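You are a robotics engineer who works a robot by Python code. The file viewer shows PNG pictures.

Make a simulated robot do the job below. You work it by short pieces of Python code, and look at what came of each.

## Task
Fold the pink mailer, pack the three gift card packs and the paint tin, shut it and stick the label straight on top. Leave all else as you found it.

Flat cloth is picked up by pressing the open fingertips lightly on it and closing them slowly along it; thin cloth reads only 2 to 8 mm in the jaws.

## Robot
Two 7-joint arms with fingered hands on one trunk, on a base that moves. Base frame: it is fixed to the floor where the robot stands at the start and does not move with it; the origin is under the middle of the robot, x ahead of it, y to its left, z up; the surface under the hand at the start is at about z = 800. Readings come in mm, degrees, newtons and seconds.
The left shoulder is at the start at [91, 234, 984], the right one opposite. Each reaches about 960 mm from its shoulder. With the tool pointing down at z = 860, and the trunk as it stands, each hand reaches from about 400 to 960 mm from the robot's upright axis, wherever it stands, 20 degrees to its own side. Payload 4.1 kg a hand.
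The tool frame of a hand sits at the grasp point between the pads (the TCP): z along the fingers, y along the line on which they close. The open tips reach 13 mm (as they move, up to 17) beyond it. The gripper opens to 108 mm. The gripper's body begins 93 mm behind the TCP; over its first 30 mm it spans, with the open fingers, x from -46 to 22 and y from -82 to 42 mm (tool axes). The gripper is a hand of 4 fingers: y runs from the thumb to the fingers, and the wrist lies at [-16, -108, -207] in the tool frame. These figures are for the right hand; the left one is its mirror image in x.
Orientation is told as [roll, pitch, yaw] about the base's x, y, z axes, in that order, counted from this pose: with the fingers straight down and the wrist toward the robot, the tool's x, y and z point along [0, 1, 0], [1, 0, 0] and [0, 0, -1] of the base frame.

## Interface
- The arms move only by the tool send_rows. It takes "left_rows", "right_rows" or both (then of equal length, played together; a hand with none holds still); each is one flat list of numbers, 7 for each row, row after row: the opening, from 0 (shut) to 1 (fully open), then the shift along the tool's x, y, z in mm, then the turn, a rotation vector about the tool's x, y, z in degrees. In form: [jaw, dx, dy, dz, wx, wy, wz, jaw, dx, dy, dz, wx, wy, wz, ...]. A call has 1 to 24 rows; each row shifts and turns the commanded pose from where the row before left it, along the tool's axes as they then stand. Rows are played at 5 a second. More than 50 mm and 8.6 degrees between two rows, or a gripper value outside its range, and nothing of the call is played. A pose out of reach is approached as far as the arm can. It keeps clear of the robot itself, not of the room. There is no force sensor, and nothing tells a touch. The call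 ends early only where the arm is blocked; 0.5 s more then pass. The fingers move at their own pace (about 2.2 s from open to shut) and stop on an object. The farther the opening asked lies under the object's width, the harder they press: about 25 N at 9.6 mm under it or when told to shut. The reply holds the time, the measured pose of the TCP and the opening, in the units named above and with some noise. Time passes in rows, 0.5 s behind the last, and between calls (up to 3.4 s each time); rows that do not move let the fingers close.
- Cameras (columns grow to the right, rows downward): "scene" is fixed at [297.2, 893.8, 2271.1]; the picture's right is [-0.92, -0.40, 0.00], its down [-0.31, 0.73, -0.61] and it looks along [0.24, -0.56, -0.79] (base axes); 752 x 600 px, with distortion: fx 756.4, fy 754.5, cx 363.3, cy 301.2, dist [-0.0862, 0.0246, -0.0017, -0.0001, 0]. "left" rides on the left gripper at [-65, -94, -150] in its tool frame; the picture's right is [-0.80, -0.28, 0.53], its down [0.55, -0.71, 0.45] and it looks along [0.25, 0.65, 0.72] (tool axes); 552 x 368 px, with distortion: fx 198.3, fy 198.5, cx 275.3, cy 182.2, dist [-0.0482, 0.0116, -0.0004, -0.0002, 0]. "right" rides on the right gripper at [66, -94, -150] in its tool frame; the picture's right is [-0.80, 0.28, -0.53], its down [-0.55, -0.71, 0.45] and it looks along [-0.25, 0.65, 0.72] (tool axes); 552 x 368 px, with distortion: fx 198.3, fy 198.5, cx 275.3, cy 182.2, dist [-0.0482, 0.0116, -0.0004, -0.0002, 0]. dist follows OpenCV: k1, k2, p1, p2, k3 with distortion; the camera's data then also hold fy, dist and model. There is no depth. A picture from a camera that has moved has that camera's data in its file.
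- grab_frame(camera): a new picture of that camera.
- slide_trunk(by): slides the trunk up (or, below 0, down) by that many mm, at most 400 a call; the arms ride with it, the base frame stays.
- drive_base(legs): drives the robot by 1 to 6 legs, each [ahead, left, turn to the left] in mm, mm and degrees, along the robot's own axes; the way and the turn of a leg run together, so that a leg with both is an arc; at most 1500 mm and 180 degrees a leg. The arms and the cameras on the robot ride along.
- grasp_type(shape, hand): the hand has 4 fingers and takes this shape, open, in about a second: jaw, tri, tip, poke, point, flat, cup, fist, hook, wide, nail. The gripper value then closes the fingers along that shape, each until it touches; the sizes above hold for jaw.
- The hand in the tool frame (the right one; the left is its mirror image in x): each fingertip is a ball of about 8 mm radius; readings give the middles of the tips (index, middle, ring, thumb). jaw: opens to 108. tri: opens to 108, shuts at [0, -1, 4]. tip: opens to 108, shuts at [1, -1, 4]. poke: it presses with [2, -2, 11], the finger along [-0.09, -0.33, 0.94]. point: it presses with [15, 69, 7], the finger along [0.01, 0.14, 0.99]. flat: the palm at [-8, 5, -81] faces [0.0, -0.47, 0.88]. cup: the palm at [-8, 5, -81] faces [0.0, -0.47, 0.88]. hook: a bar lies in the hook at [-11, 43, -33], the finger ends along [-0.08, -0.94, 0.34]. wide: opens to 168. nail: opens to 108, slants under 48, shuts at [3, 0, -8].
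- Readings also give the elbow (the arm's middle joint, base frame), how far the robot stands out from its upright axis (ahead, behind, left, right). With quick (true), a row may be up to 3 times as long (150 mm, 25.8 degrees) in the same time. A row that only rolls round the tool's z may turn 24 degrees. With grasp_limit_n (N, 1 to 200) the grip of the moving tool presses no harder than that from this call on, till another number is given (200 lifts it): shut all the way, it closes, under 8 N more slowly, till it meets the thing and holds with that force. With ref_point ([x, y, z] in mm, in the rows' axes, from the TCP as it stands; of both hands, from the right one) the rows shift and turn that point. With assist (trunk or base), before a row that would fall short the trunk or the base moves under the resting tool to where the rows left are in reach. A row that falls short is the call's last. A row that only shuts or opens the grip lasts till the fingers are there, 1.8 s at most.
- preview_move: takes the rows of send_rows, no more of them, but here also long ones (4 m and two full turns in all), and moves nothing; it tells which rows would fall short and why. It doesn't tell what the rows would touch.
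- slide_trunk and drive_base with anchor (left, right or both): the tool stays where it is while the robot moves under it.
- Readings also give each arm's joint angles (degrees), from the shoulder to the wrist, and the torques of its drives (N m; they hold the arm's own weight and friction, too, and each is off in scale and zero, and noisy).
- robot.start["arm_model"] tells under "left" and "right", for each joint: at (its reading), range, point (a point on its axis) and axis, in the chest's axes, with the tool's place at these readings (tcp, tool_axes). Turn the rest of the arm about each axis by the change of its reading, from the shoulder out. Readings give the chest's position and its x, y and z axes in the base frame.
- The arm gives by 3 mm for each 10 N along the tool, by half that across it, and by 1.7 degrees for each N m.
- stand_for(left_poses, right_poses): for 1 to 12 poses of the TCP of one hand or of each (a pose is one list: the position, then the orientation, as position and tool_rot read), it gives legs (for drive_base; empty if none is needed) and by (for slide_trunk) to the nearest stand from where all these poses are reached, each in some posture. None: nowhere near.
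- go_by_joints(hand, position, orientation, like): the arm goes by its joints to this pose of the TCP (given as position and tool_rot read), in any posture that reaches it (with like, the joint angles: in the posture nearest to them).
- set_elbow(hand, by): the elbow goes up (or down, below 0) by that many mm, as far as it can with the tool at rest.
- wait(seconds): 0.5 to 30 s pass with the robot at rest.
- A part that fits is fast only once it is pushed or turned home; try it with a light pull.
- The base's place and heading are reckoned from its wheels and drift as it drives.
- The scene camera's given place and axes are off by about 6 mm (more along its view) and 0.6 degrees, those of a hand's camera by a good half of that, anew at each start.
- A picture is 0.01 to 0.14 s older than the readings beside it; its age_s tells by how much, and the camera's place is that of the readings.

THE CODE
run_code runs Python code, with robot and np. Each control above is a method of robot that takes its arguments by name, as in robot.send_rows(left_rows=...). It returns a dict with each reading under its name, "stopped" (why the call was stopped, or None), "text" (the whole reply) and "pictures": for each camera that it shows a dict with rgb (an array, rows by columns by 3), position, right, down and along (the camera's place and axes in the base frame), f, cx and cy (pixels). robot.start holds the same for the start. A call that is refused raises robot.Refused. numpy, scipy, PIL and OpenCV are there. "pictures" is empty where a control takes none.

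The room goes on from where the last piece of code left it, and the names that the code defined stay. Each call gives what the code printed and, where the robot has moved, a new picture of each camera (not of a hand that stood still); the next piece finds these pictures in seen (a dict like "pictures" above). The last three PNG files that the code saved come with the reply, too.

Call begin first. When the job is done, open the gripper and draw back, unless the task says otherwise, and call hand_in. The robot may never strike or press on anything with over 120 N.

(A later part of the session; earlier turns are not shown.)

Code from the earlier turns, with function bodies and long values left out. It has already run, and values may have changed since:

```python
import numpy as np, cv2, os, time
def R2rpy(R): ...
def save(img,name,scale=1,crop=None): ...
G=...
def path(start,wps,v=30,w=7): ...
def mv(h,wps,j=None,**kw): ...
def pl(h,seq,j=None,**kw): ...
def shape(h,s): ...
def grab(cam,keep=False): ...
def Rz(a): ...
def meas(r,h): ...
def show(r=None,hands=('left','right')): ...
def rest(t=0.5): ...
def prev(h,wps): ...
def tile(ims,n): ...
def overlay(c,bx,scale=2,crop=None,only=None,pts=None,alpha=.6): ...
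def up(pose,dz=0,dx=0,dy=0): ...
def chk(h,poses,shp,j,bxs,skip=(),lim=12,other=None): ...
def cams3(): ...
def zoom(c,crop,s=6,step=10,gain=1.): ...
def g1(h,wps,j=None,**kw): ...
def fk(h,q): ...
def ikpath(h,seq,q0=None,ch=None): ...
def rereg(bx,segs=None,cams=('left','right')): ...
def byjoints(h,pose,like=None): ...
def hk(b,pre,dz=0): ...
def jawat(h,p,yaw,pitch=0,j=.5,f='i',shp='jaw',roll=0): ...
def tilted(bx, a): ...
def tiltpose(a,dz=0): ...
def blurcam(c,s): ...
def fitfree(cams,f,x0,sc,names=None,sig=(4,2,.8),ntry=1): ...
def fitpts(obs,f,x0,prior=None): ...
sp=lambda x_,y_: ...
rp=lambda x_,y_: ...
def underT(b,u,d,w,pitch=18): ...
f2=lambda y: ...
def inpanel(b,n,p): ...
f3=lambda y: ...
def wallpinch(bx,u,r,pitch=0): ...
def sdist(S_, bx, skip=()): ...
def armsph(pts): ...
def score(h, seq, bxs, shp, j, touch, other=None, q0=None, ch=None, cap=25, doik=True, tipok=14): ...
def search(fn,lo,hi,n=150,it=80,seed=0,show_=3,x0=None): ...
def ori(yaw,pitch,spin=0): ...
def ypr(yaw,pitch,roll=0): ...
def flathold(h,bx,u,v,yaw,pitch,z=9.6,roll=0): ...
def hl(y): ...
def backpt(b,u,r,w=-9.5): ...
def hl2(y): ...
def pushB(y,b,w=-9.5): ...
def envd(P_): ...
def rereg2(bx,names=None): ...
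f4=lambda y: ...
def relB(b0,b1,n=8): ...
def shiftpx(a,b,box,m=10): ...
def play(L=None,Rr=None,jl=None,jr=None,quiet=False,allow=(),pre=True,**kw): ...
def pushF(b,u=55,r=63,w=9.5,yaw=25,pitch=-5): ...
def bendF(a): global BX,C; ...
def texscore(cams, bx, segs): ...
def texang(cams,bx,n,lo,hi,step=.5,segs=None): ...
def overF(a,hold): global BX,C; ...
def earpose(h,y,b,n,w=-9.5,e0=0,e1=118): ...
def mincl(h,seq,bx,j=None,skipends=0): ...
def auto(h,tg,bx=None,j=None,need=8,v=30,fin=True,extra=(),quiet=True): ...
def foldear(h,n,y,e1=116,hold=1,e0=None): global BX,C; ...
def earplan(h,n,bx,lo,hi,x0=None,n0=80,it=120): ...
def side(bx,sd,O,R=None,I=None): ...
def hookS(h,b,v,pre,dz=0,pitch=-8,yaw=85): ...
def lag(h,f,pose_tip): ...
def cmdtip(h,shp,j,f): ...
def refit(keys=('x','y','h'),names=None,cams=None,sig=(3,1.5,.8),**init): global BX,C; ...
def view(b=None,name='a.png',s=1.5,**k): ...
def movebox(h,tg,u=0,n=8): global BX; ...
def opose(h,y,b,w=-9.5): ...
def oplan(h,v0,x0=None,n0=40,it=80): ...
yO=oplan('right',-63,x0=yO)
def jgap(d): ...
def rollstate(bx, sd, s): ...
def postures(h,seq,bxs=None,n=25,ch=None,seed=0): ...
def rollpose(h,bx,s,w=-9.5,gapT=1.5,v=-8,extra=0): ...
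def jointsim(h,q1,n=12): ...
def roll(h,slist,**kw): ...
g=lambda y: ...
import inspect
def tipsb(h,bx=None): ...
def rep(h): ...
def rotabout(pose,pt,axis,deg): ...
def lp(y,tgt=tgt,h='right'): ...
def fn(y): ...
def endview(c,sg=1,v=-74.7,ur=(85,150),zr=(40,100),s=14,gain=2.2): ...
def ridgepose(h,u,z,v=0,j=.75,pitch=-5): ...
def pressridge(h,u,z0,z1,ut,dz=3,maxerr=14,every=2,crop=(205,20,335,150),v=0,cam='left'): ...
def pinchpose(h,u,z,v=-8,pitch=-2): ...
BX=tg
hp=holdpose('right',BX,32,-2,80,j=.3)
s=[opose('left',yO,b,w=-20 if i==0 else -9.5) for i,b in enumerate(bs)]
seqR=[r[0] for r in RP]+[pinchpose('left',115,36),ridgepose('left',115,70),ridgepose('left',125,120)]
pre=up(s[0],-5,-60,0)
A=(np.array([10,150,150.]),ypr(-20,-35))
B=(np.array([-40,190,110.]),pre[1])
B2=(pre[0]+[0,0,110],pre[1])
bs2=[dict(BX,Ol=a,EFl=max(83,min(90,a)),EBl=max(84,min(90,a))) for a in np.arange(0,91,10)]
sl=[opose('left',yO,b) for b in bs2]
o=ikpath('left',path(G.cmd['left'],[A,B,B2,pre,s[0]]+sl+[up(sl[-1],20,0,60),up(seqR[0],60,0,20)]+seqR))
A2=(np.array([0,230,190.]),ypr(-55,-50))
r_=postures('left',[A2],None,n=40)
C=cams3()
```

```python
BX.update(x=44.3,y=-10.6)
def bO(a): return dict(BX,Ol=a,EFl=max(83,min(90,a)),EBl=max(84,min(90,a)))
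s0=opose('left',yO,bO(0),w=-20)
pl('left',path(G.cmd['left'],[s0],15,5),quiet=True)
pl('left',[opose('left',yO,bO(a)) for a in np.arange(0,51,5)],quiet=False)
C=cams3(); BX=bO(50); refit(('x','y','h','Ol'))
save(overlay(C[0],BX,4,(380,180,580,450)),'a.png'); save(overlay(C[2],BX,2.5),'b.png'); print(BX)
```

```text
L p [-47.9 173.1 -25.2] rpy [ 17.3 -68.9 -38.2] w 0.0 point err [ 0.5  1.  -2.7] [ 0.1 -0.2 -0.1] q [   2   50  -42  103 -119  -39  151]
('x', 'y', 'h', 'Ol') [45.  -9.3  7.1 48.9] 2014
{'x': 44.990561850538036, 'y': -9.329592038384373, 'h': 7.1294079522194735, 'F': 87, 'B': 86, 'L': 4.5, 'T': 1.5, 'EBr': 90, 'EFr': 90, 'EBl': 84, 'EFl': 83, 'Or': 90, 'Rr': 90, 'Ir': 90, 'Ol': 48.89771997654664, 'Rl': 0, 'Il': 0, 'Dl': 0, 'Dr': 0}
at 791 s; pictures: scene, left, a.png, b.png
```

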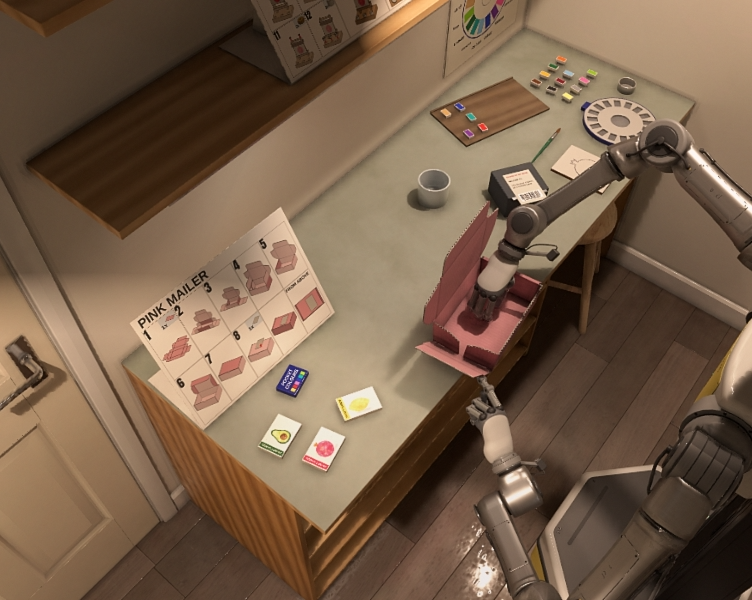

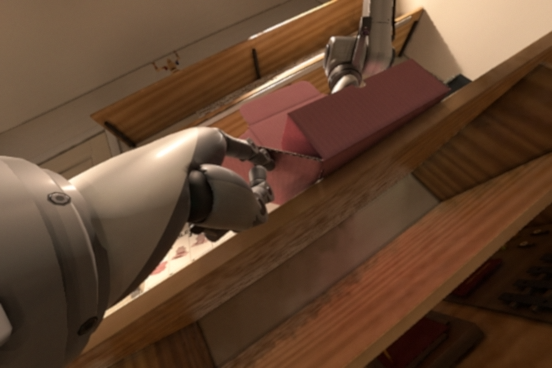

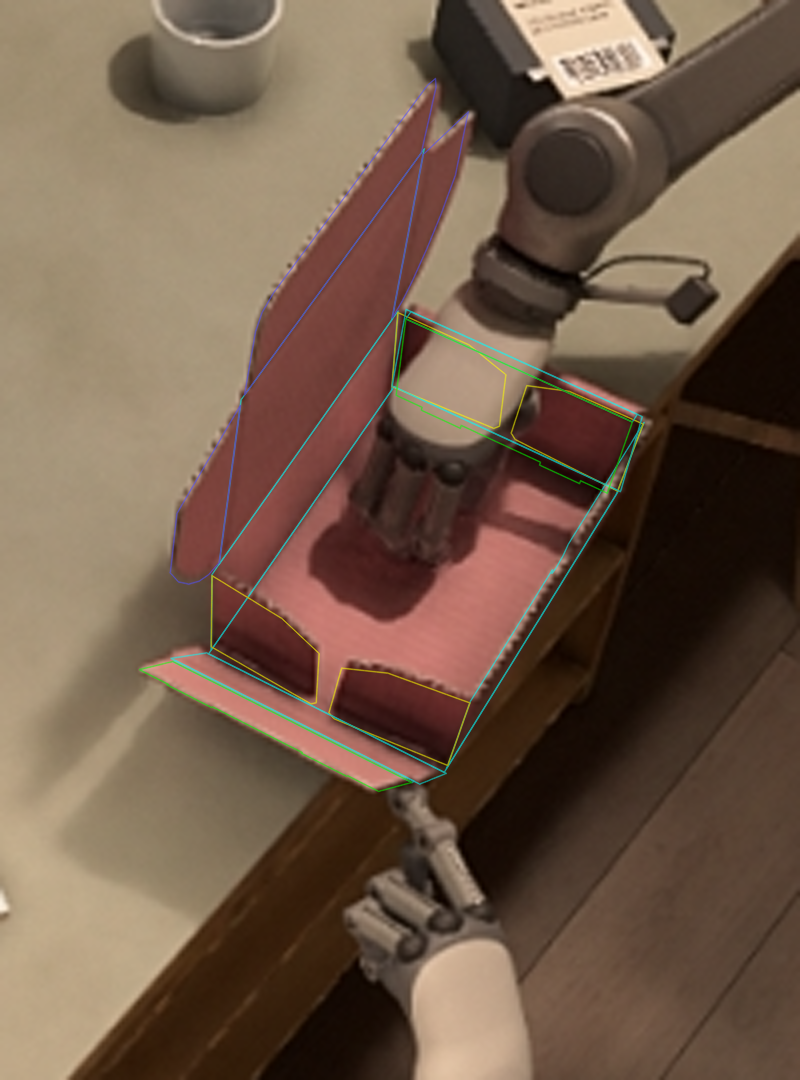

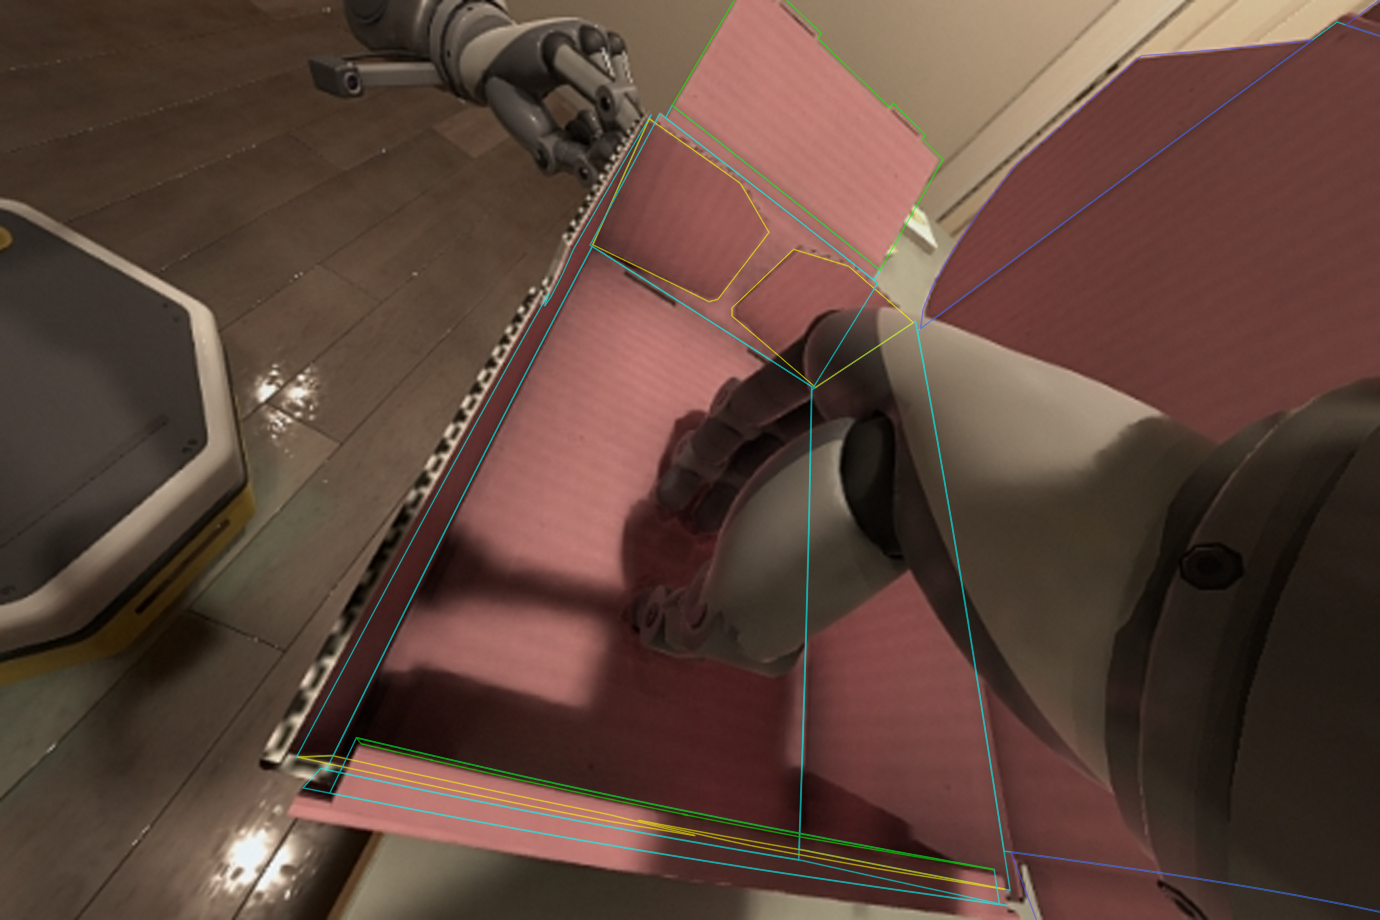

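```python
BX.update(x=44.5,y=-10.4,h=7.7)
pl('left',[opose('left',yO,bO(a)) for a in np.arange(54,90.1,4)],quiet=False)
rest(18)
C=cams3(); BX=bO(89); refit(('x','y','h','Ol'))
save(overlay(C[0],BX,4,(380,180,580,450)),'a.png'); save(overlay(C[2],BX,2.5),'b.png'); print(BX)
```

```text
L p [-26.9 152.    1.6] rpy [ 21.6 -59.9 -62.7] w 0.0 point err [ 0.5  1.2 -1.4] [-0.1 -0.1  0.1] q [  26   65  -60  103 -124  -34  172]
('x', 'y', 'h', 'Ol') [45.1 -9.5  7.3 92.1] 1851
{'x': 45.05979637506272, 'y': -9.540196167990295, 'h': 7.274271660971654, 'F': 87, 'B': 86, 'L': 4.5, 'T': 1.5, 'EBr': 90, 'EFr': 90, 'EBl': 89, 'EFl': 89, 'Or': 90, 'Rr': 90, 'Ir': 90, 'Ol': 92.08306211859275, 'Rl': 0, 'Il': 0, 'Dl': 0, 'Dr': 0}
at 811 s; pictures: scene, left, a.png, b.png
```

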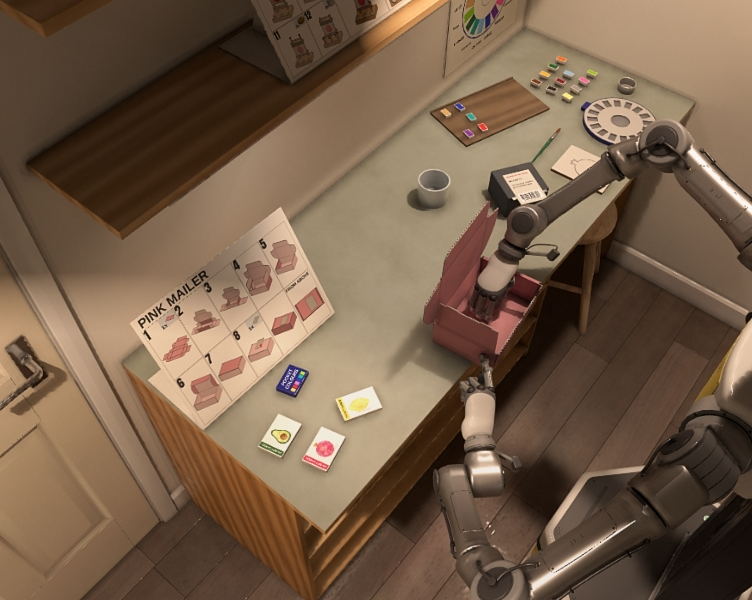

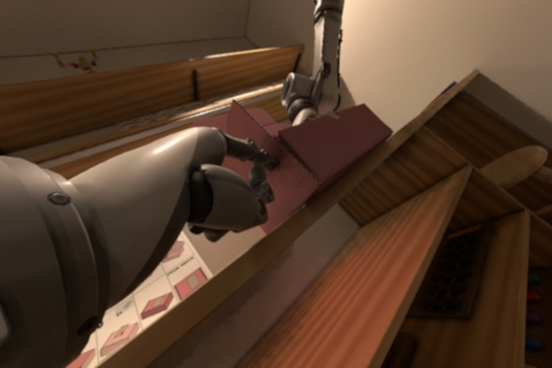

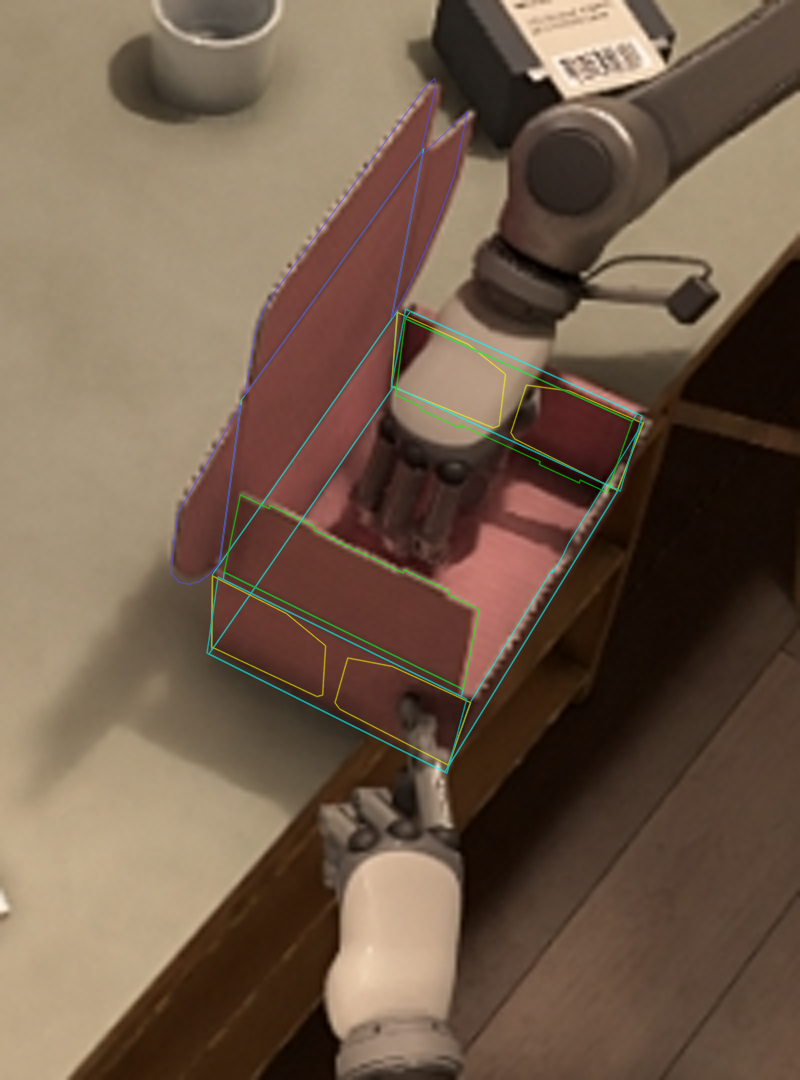

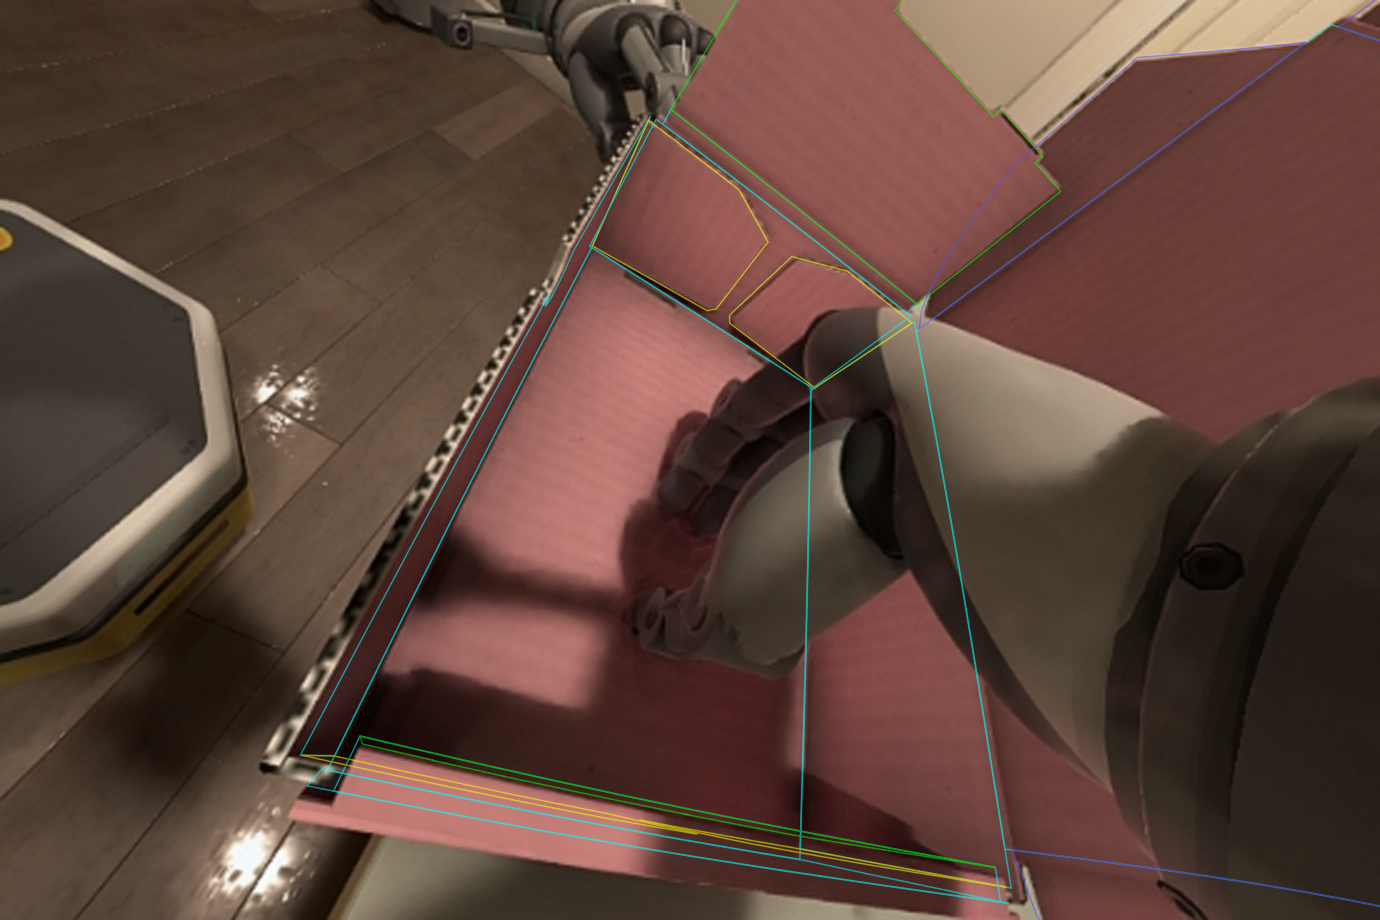

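```python
BX.update(x=44.7,y=-10.2,h=7.6)
pl('left',[opose('left',yO,bO(a)) for a in np.arange(84,49,-6)],quiet=True)
BX=bO(62)
e=G.cmd['left']; e1=up(e,-5,-45,25)
pl('left',path(e,[e1],15,5),quiet=True)
A3=(np.array([-10,290,190.]),ypr(-55,-50))
w=[up(e1,110,-20,60),A3]
print(prev('left',path(e1,w,40,12))[:300])
g1('left',w)
C=cams3(); refit(('x','y','h','Ol'))
save(overlay(C[0],BX,4,(380,180,580,450)),'a.png'); save(overlay(C[1],BX,2.5),'b.png'); print(BX)
```

```text
left hand would fall short: row 6, 7, 8 (row 6: joint 3, 7 at its end (1 is at the shoulder); short by 10.0 mm and 2.0 degrees; another posture of the arm reaches the last pose; with assist the robot looks for a place from which the rows are in reach)
Traceback (most recent call last):
  File "code151", line 9, in <module>
    g1('left',w)
    ~~^^^^^^^^^^
  File "code38", line 22, in g1
    def g1(h,wps,j=None,**kw): return go(L=wps,jl=j,**kw) if h=='left' else go(Rr=wps,jr=j,**kw)
                                      ~~^^^^^^^^^^^^^^^^^
  File "code38", line 12, in go
    precheck(h,s); o='left' if h=='right' else 'right'
    ~~~~~~~~^^^^^
  File "code38", line 5, in precheck
    if not t.startswith('every row is in reach'): raise RuntimeError(h+' preview: '+t)
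                                                  ^^^^^^^^^^^^^^^^^^^^^^^^^^^^^^^^^^^^
RuntimeError: left preview: left hand would fall short: row 8, 9, 10, 11 (row 8: joint 7 at its end (1 is at the shoulder); short by 23.0 mm and 5.0 degrees; another posture of the arm reaches the last pose; with assist the robot looks for a place from which the rows are in reach)
at 815 s; pictures: scene, left
```

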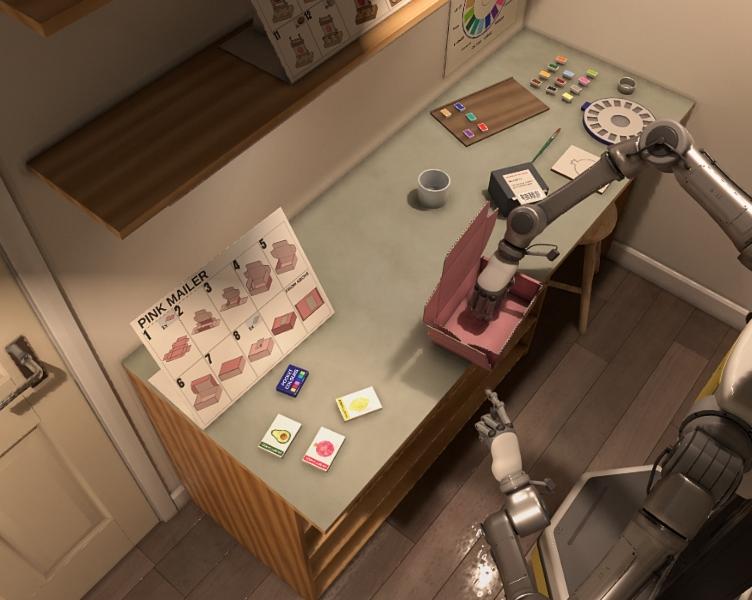

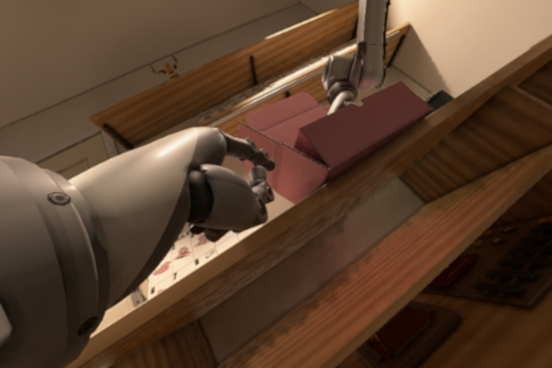

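```python
C=cams3(); refit(('x','y','h','Ol')); print(BX)
G.O0=BX['Ol']
RP=[rollpose('left',BX,s_) for s_ in (-1,-.5,0,30,60,90,112)]
seqR=[r[0] for r in RP]+[pinchpose('left',115,36)]
appr=up(seqR[0],15,0,40); print(appr[0],R2rpy(appr[1]))
e1=G.cmd['left']
for yaw,pit in ((-5,-65),(-10,-40),(0,-30),(-25,-35),(-30,-20)):
    M1=(np.array([-60,260,110.]),ypr(-15,-65)); M2=(np.array([10,290,180.]),ypr(yaw,pit))
    w=[M1,M2,A3,up(appr,60,0,30),appr]
    print(yaw,pit,prev('left',w+seqR)[:200],chk('left',path(e1,w,12),'point',1,BX,()))
```

```text
('x', 'y', 'h', 'Ol') [ 46.3 -12.2   7.7  68.5] 1830
{'x': 46.268523974179764, 'y': -12.248935868487258, 'h': 7.679050561033798, 'F': 87, 'B': 86, 'L': 4.5, 'T': 1.5, 'EBr': 90, 'EFr': 90, 'EBl': 84, 'EFl': 83, 'Or': 90, 'Rr': 90, 'Ir': 90, 'Ol': 68.47796995267755, 'Rl': 0, 'Il': 0, 'Dl': 0, 'Dr': 0}
[ 19.9 228.8 113. ] [ -0.  -58.3 -82.3]
-5 -65 every row is in reach {}
-10 -40 every row is in reach {}
0 -30 every row is in reach {}
-25 -35 every row is in reach {}
-30 -20 every row is in reach {}
at 815 s; pictures: scene
```

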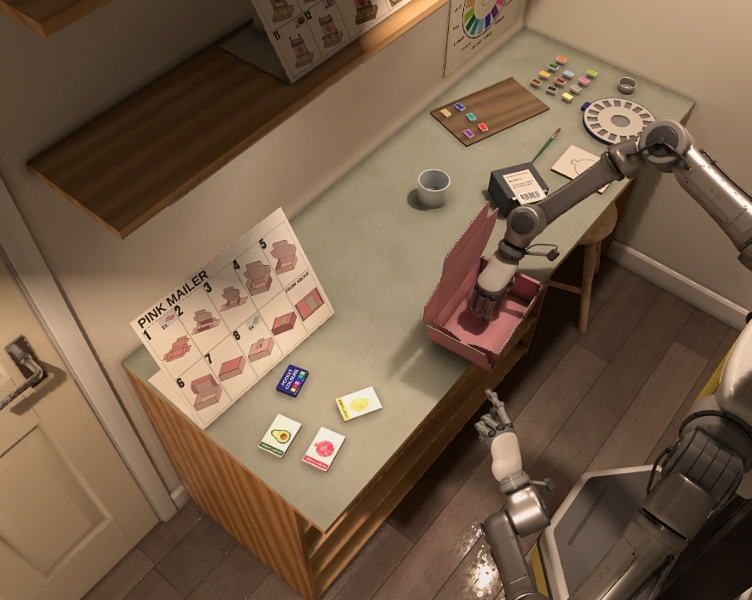

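```python
M1=(np.array([-60,260,110.]),ypr(-15,-65)); M2=(np.array([10,290,180.]),ypr(-25,-35))
g1('left',[M1,M2,A3])
shape('left','jaw')
BX.update(x=45,y=-10.8,h=7.7)
print(prev('left',[up(appr,60,0,30),appr]+seqR)[:200])
g1('left',[up(appr,60,0,30),appr],j=RP[0][1])
C=cams3(); refit(('x','y','h','Ol'))
save(overlay(C[0],BX,4,(380,180,580,450)),'a.png'); save(overlay(C[1],BX,2.5),'b.png'); print(BX)
```

```text
L p [ -9.2 290.2 190.4] rpy [ -0.  -49.9 -55.2] w 103.6 point err [0. 0. 0.] [0. 0. 0.] q [  8  69 -12 105 -29  36  97]
every row is in reach
L p [ 17.5 227.9 112.5] rpy [ -0. -58. -82.] w 63.2 jaw err [0. 0. 0.] [0. 0. 0.] q [ 26  52 -29  77 -25  69  82]
('x', 'y', 'h', 'Ol') [46.3 -9.1  7.2 70. ] 1601
{'x': 46.301020381008925, 'y': -9.12827434380195, 'h': 7.241055258390382, 'F': 87, 'B': 86, 'L': 4.5, 'T': 1.5, 'EBr': 90, 'EFr': 90, 'EBl': 84, 'EFl': 83, 'Or': 90, 'Rr': 90, 'Ir': 90, 'Ol': 70.04393702546594, 'Rl': 0, 'Il': 0, 'Dl': 0, 'Dr': 0}
at 824 s; pictures: scene, left, a.png, b.png
```

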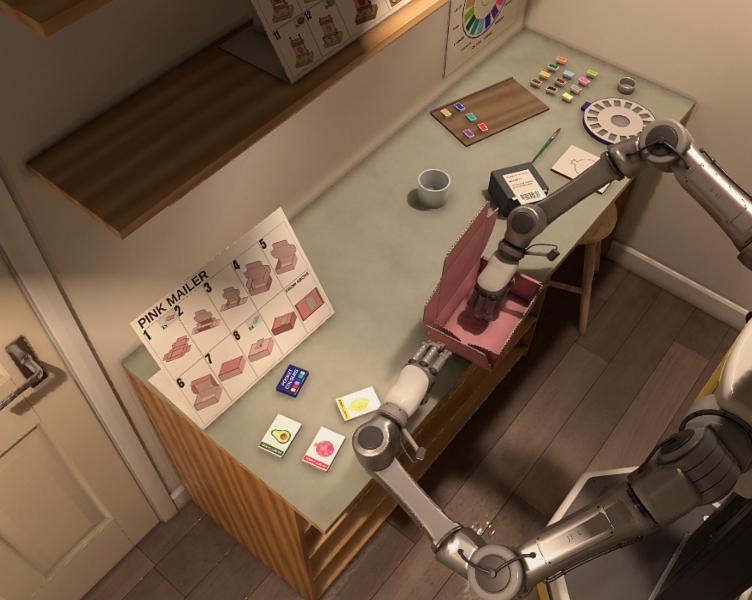

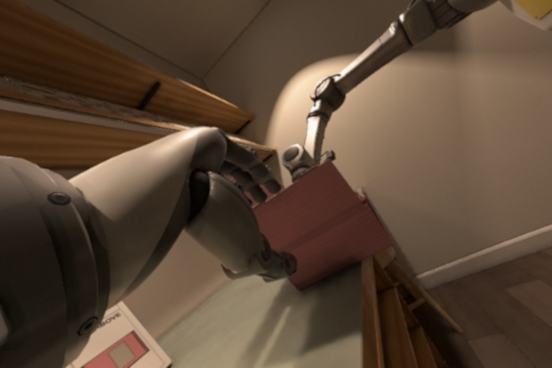

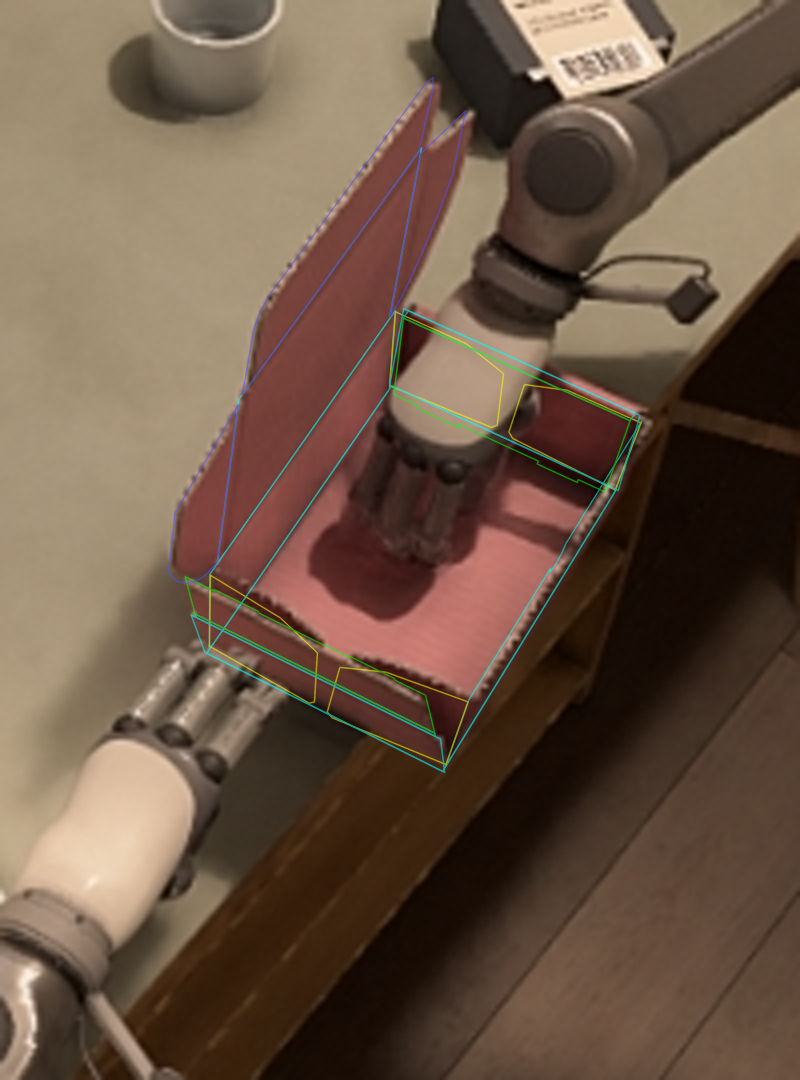

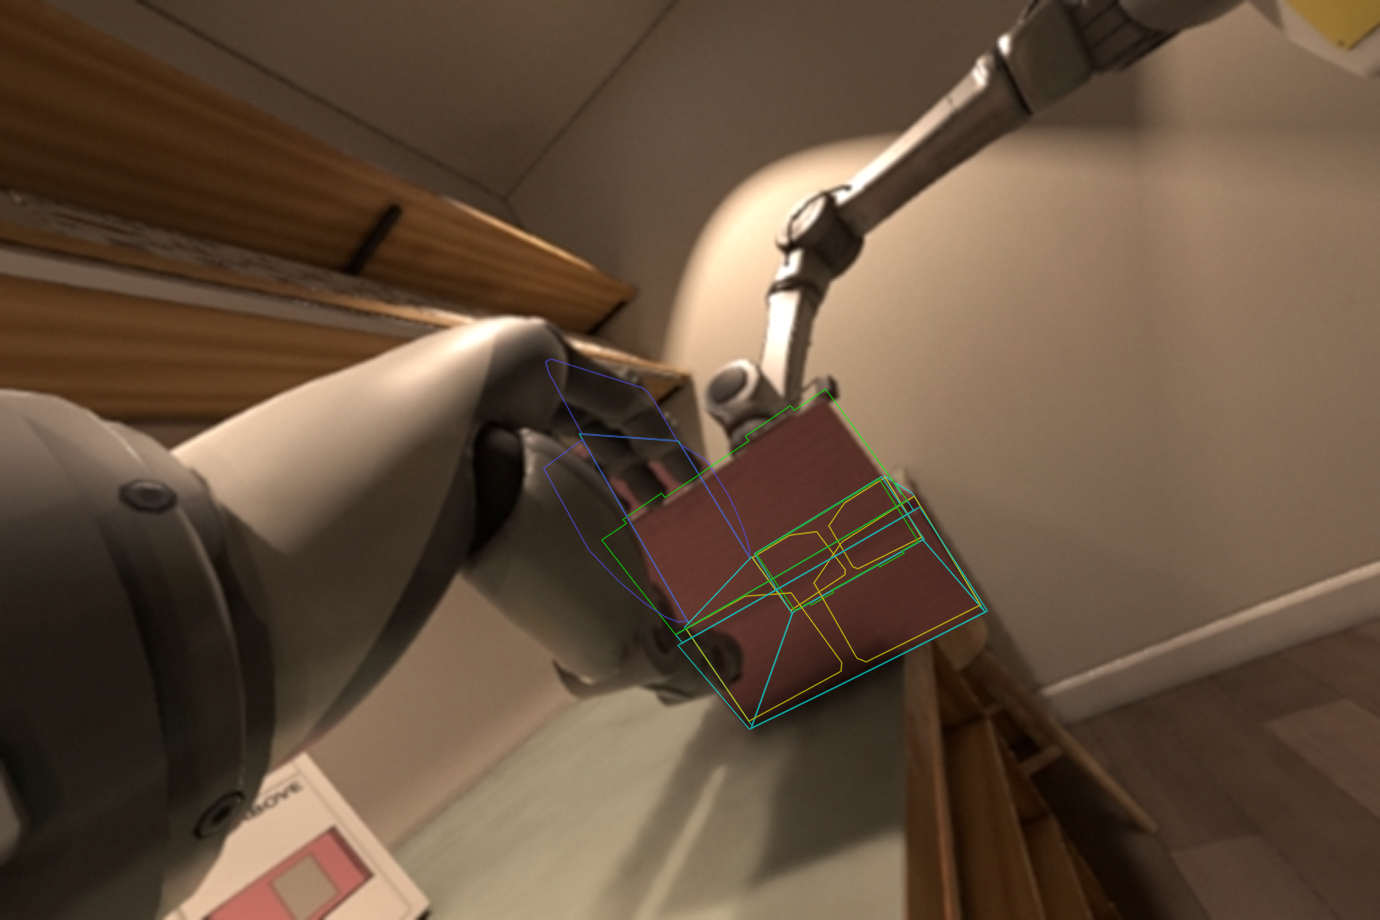

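```python
BX.update(x=45,y=-10.5,h=7.6,Ol=68); G.O0=68
r0=rollpose('left',BX,-1,w=-14)
pl('left',path(G.cmd['left'],[up(r0[0],-2,0,15),r0[0]],10,5),r0[1],quiet=True)
b=roll('left',list(np.arange(-.9,0,.15))+list(np.arange(0,61,6)))
BX=b; C=cams3(); refit(('x','y','h','Rl','Il'))
save(overlay(C[0],BX,4,(380,180,580,450)),'a.png'); save(overlay(C[2],BX,2.5),'b.png'); print(BX); rep('left')
```

```text
L p [31.7 84.5 74. ] rpy [ -0.4 -28.4 -82.1] w 64.9 jaw err [-1.4 -0.2  1.3] [-0.4  0.3  0.1] q [ 47  53 -52  87 -50  48 107]
[[-9.6, 40.5, 3.4], [8.9, 42.2, 5.1], [27.8, 40.1, 0.1], [3.6, -39.7, 2.6]]
('x', 'y', 'h', 'Rl', 'Il') [44.8 -8.8  6.9 50.4 40.9] 1881
{'x': 44.81790063134727, 'y': -8.786774217535045, 'h': 6.871898739495578, 'F': 87, 'B': 86, 'L': 4.5, 'T': 1.5, 'EBr': 90, 'EFr': 90, 'EBl': 90, 'EFl': 90, 'Or': 90, 'Rr': 90, 'Ir': 90, 'Ol': 90, 'Rl': 50.36725725145714, 'Il': 40.94798204941988, 'Dl': 0, 'Dr': 0}
j 0.60 w 64.9 err [-1.4 -0.2  1.3] [-0.4  0.3  0.1] tips u,z [(-56.8, 89.5), (-54.8, 88.7), (-59.3, 92.0), (-128.0, 52.0)]
at 830 s; pictures: scene, right, left, a.png, b.png
```

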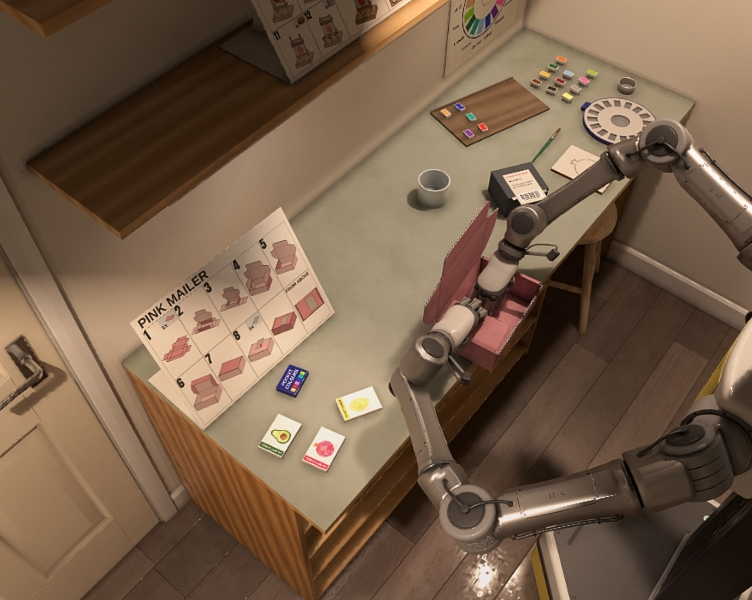

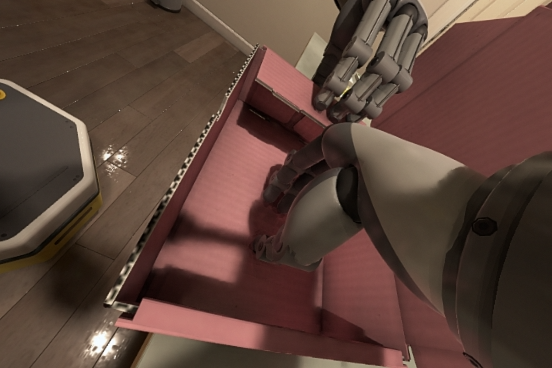

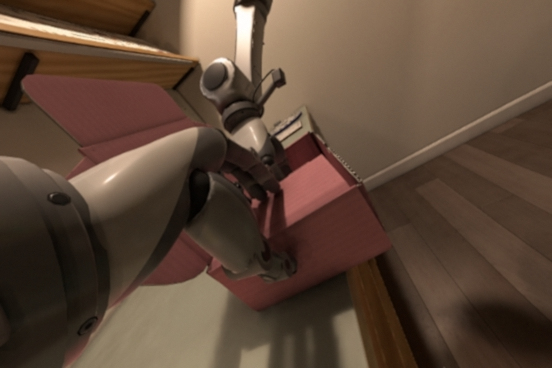

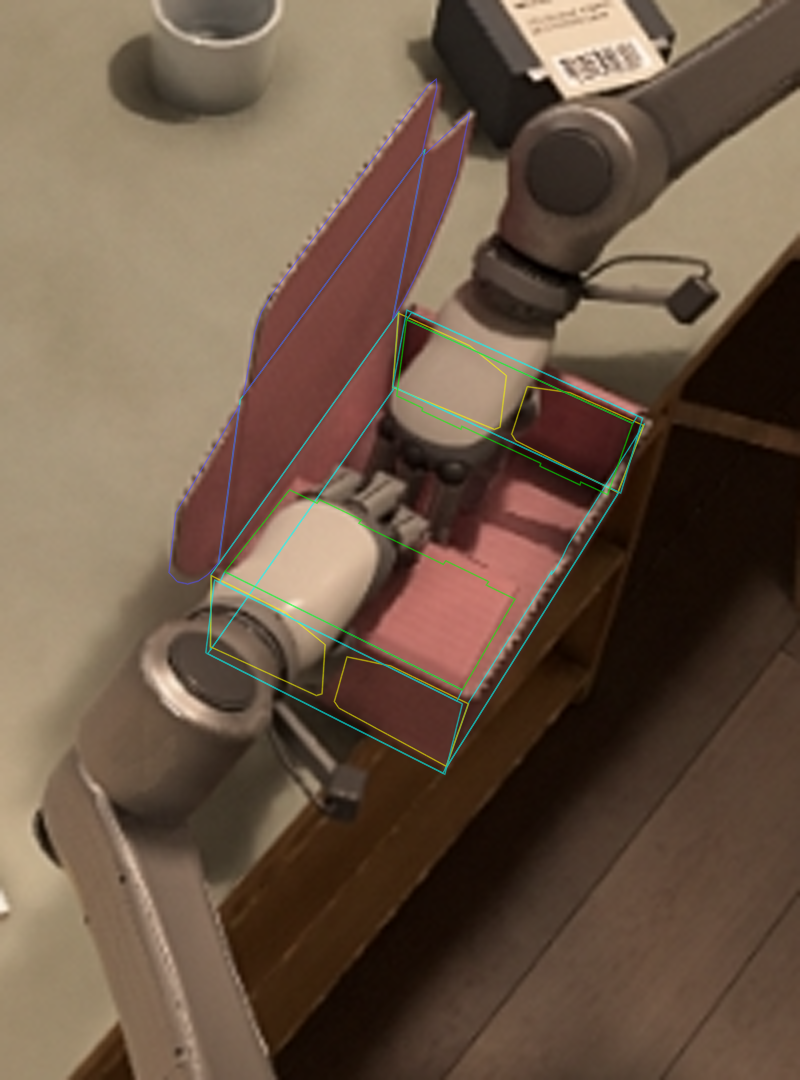

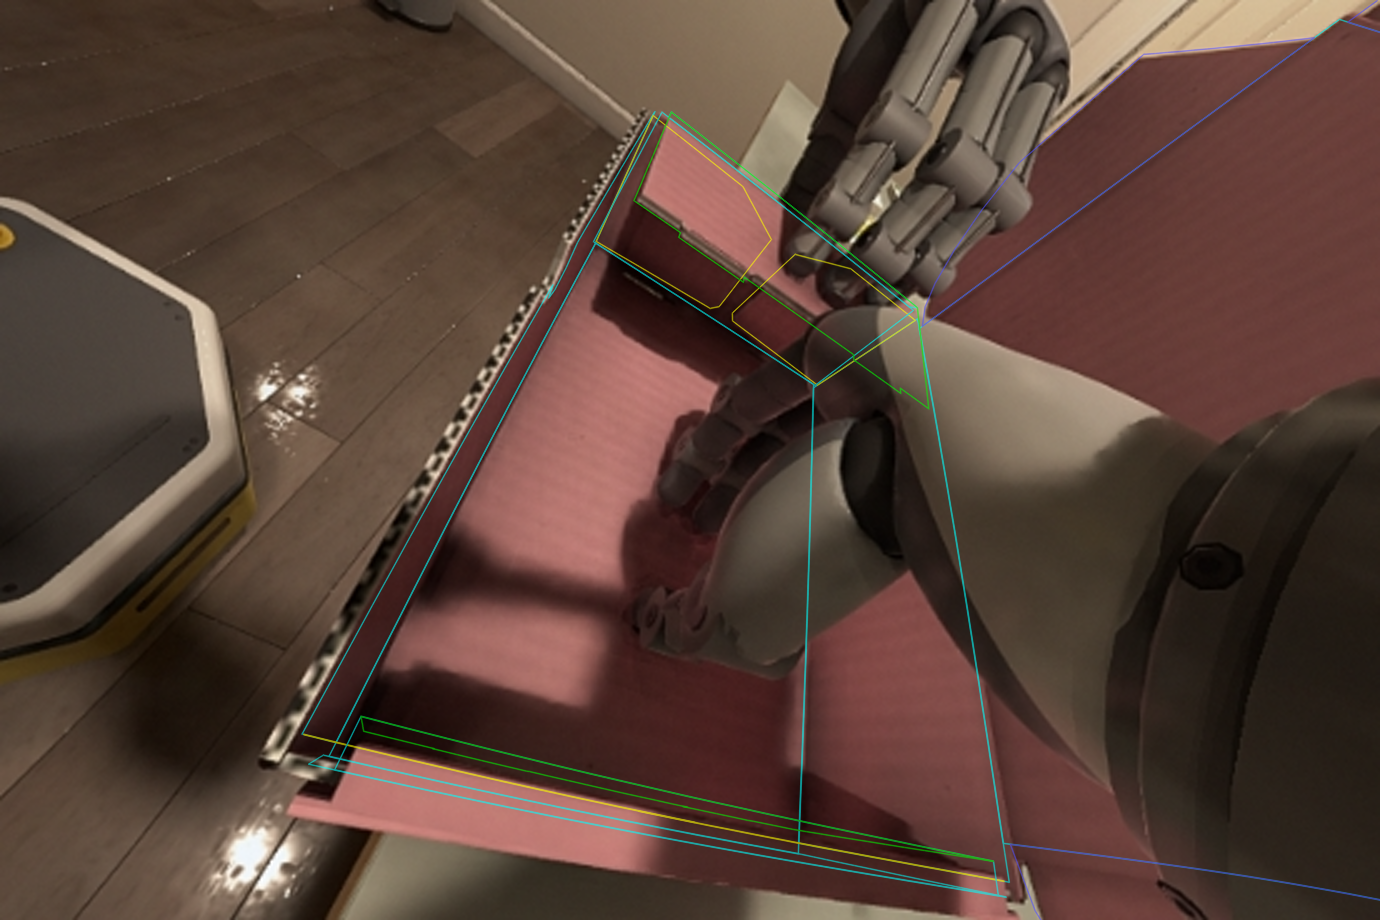

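```python
BX.update(x=45,y=-10.5,h=7.6)
b=roll('left',list(np.arange(65,113,5.2))); BX=b; rep('left')
ubl=Rz(BX['h'])@np.array([0,1.,0]); pL,RL=G.cmd['left']; jL=G.jaw['left']
cr=(225,30,345,150)
ims=[zoom(grab('right'),cr,5,10,1.8)]
for k in range(1,10):
    pl('left',[(pL+ubl*2*k+[0,0,-.6*k],RL)]*2,max(0,jL-4.6*k/105) if k<9 else 0,quiet=True); rep('left')
    if k in (4,7,9): ims.append(zoom(grab('right'),cr,5,10,1.8))
save(tile(ims,2),'b.png')
```

```text
L p [33.1 90.3 44.7] rpy [ -0.4  -3.6 -82.4] w 39.5 jaw err [0.8 0.7 1.5] [-0.4  0.4 -0. ] q [ 65  54 -69  86 -67  52 128]
[[-8.6, 28.2, 4.5], [10.0, 29.3, 4.0], [27.2, 25.9, 0.4], [1.0, -24.2, 3.1]]
j 0.39 w 39.5 err [0.8 0.7 1.5] [-0.4  0.4 -0. ] tips u,z [(-73.0, 41.2), (-72.0, 41.7), (-75.6, 44.9), (-125.4, 39.3)]
j 0.34 w 35.8 err [ 0.5 -0.   0.6] [-0.4  0.4 -0. ] tips u,z [(-75.0, 38.9), (-75.2, 40.2), (-76.9, 43.4), (-127.1, 38.0)]
j 0.30 w 33.8 err [-1.6  0.1  0.2] [-0.4  0.4 -0. ] tips u,z [(-81.1, 39.6), (-80.4, 39.3), (-81.2, 42.9), (-126.5, 38.5)]
j 0.26 w 28.9 err [1.1 0.3 0.2] [-0.5  0.2 -0.1] tips u,z [(-86.9, 38.7), (-84.4, 39.3), (-86.0, 42.0), (-124.8, 37.7)]
j 0.21 w 24.3 err [0.2 0.2 0.5] [-0.3  0.4 -0.2] tips u,z [(-92.4, 37.7), (-89.9, 38.3), (-91.2, 41.2), (-124.7, 37.4)]
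j 0.17 w 21.3 err [-1.7 -0.4  1.1] [-0.4  0.3 -0.1] tips u,z [(-94.0, 37.7), (-92.1, 39.5), (-93.2, 41.7), (-125.0, 37.4)]
j 0.12 w 20.5 err [-1.2 -1.5  1.7] [-0.7  0.2 -0.2] tips u,z [(-94.6, 37.7), (-93.5, 39.2), (-94.0, 41.7), (-124.4, 36.9)]
j 0.08 w 18.6 err [-1.  -3.   2.4] [-0.7  0.2 -0.2] tips u,z [(-94.9, 37.6), (-94.8, 38.6), (-94.5, 41.8), (-124.9, 37.0)]
j 0.04 w 18.2 err [ 0.5 -6.2  3.4] [-0.5  0.2 -0.3] tips u,z [(-93.6, 37.9), (-93.5, 39.0), (-93.1, 42.2), (-122.8, 38.5)]
j 0.00 w 18.2 err [ 0.2 -4.1  3. ] [-0.3  0.2 -0.4] tips u,z [(-97.8, 36.9), (-97.6, 37.9), (-97.2, 41.2), (-126.9, 37.5)]
at 841 s; pictures: scene, left, b.png
```

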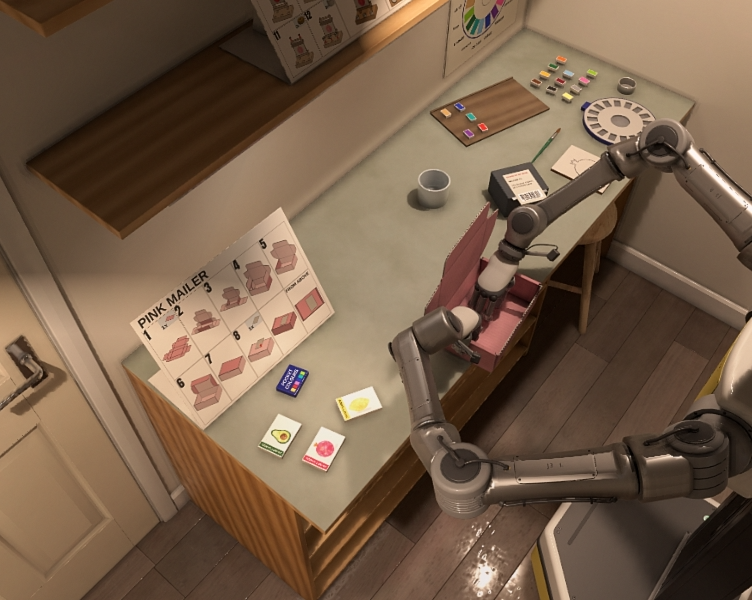

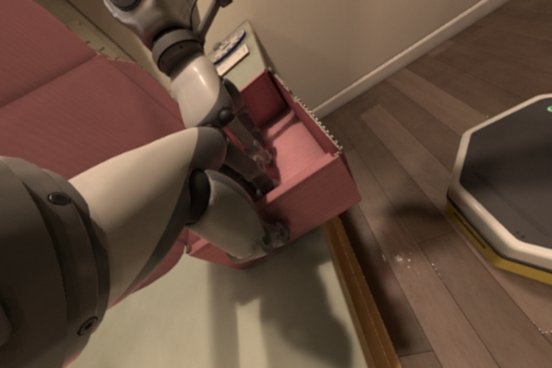

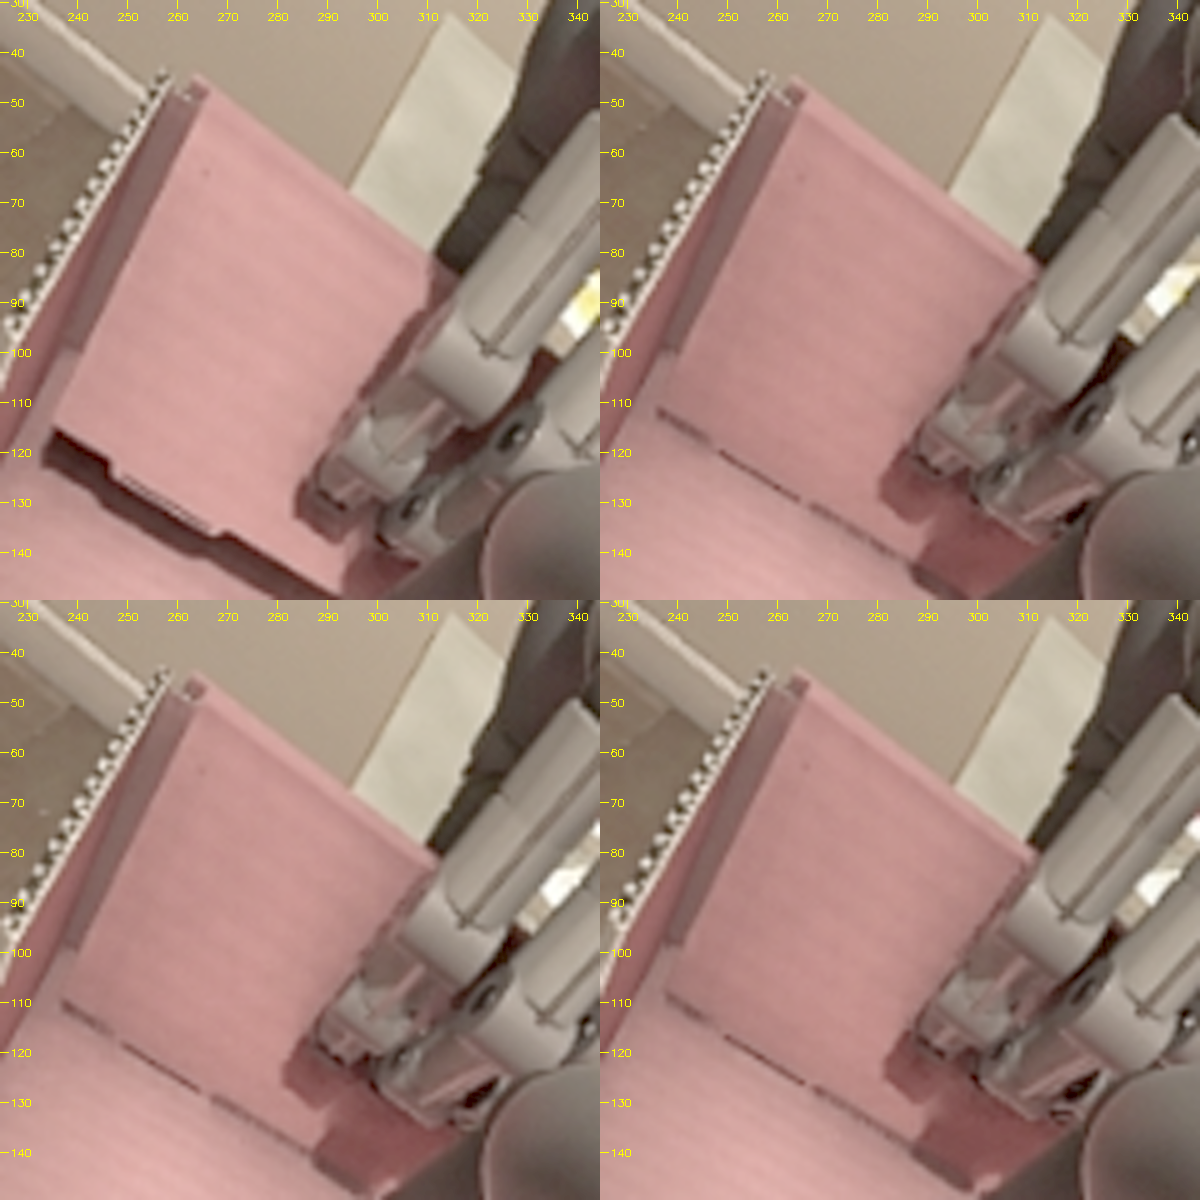

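```python
p_,R_=meas(G.last,'left'); P1=(p_+[0,.5,0],G.cmd['left'][1]); pl('left',[P1],0,quiet=True); rep('left')
vb=Rz(BX['h'])@np.array([1.,0,0]); ims=[]
def rock(h,angs,follow=True):
    global P1
    sg=1 if h=='right' else -1; out=[]
    for a in angs:
        th=P1[0]+P1[1]@np.array(G.last[h+'_fingertips'][3])
        pl(h,path(G.cmd[h],[rotabout(P1,th,vb,sg*a)],10,2.5),0,quiet=True); rep(h)
        e=meas(G.last,h)[0]-G.cmd[h][0]; P1=(P1[0]+.7*e*[0,1,0],P1[1])
        out.append(zoom(grab('right' if h=='left' else 'left'),(230,85,300,145),8,10,1.8))
    return out
ims=rock('left',(8,0,9,0))
save(tile(ims,2),'b.png')
```

```text
j 0.00 w 18.2 err [-0.1 -0.8  0.1] [-0.3  0.3 -0.4] tips u,z [(-97.7, 37.2), (-97.3, 38.0), (-96.9, 41.2), (-126.6, 37.7)]
j 0.00 w 16.4 err [-0.   0.7 -0.8] [ 0.3  0.1 -0.2] tips u,z [(-101.9, 39.7), (-100.6, 41.0), (-101.7, 45.0), (-127.1, 38.4)]
j 0.00 w 14.4 err [-0.4 -0.7  0.7] [-0.6  0.3 -0.3] tips u,z [(-101.8, 37.4), (-101.1, 38.4), (-101.3, 42.4), (-126.3, 37.9)]
j 0.00 w 12.0 err [ 0.3  2.3 -0.8] [-0.1  0.3 -0.1] tips u,z [(-105.9, 39.9), (-106.2, 40.0), (-106.1, 44.6), (-127.1, 38.5)]
j 0.00 w 10.6 err [ 0.6 -0.7  0.7] [-0.1  0.1 -0.1] tips u,z [(-106.3, 37.6), (-104.8, 37.7), (-104.6, 42.2), (-124.9, 38.0)]
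at 847 s; pictures: scene, left, b.png
```

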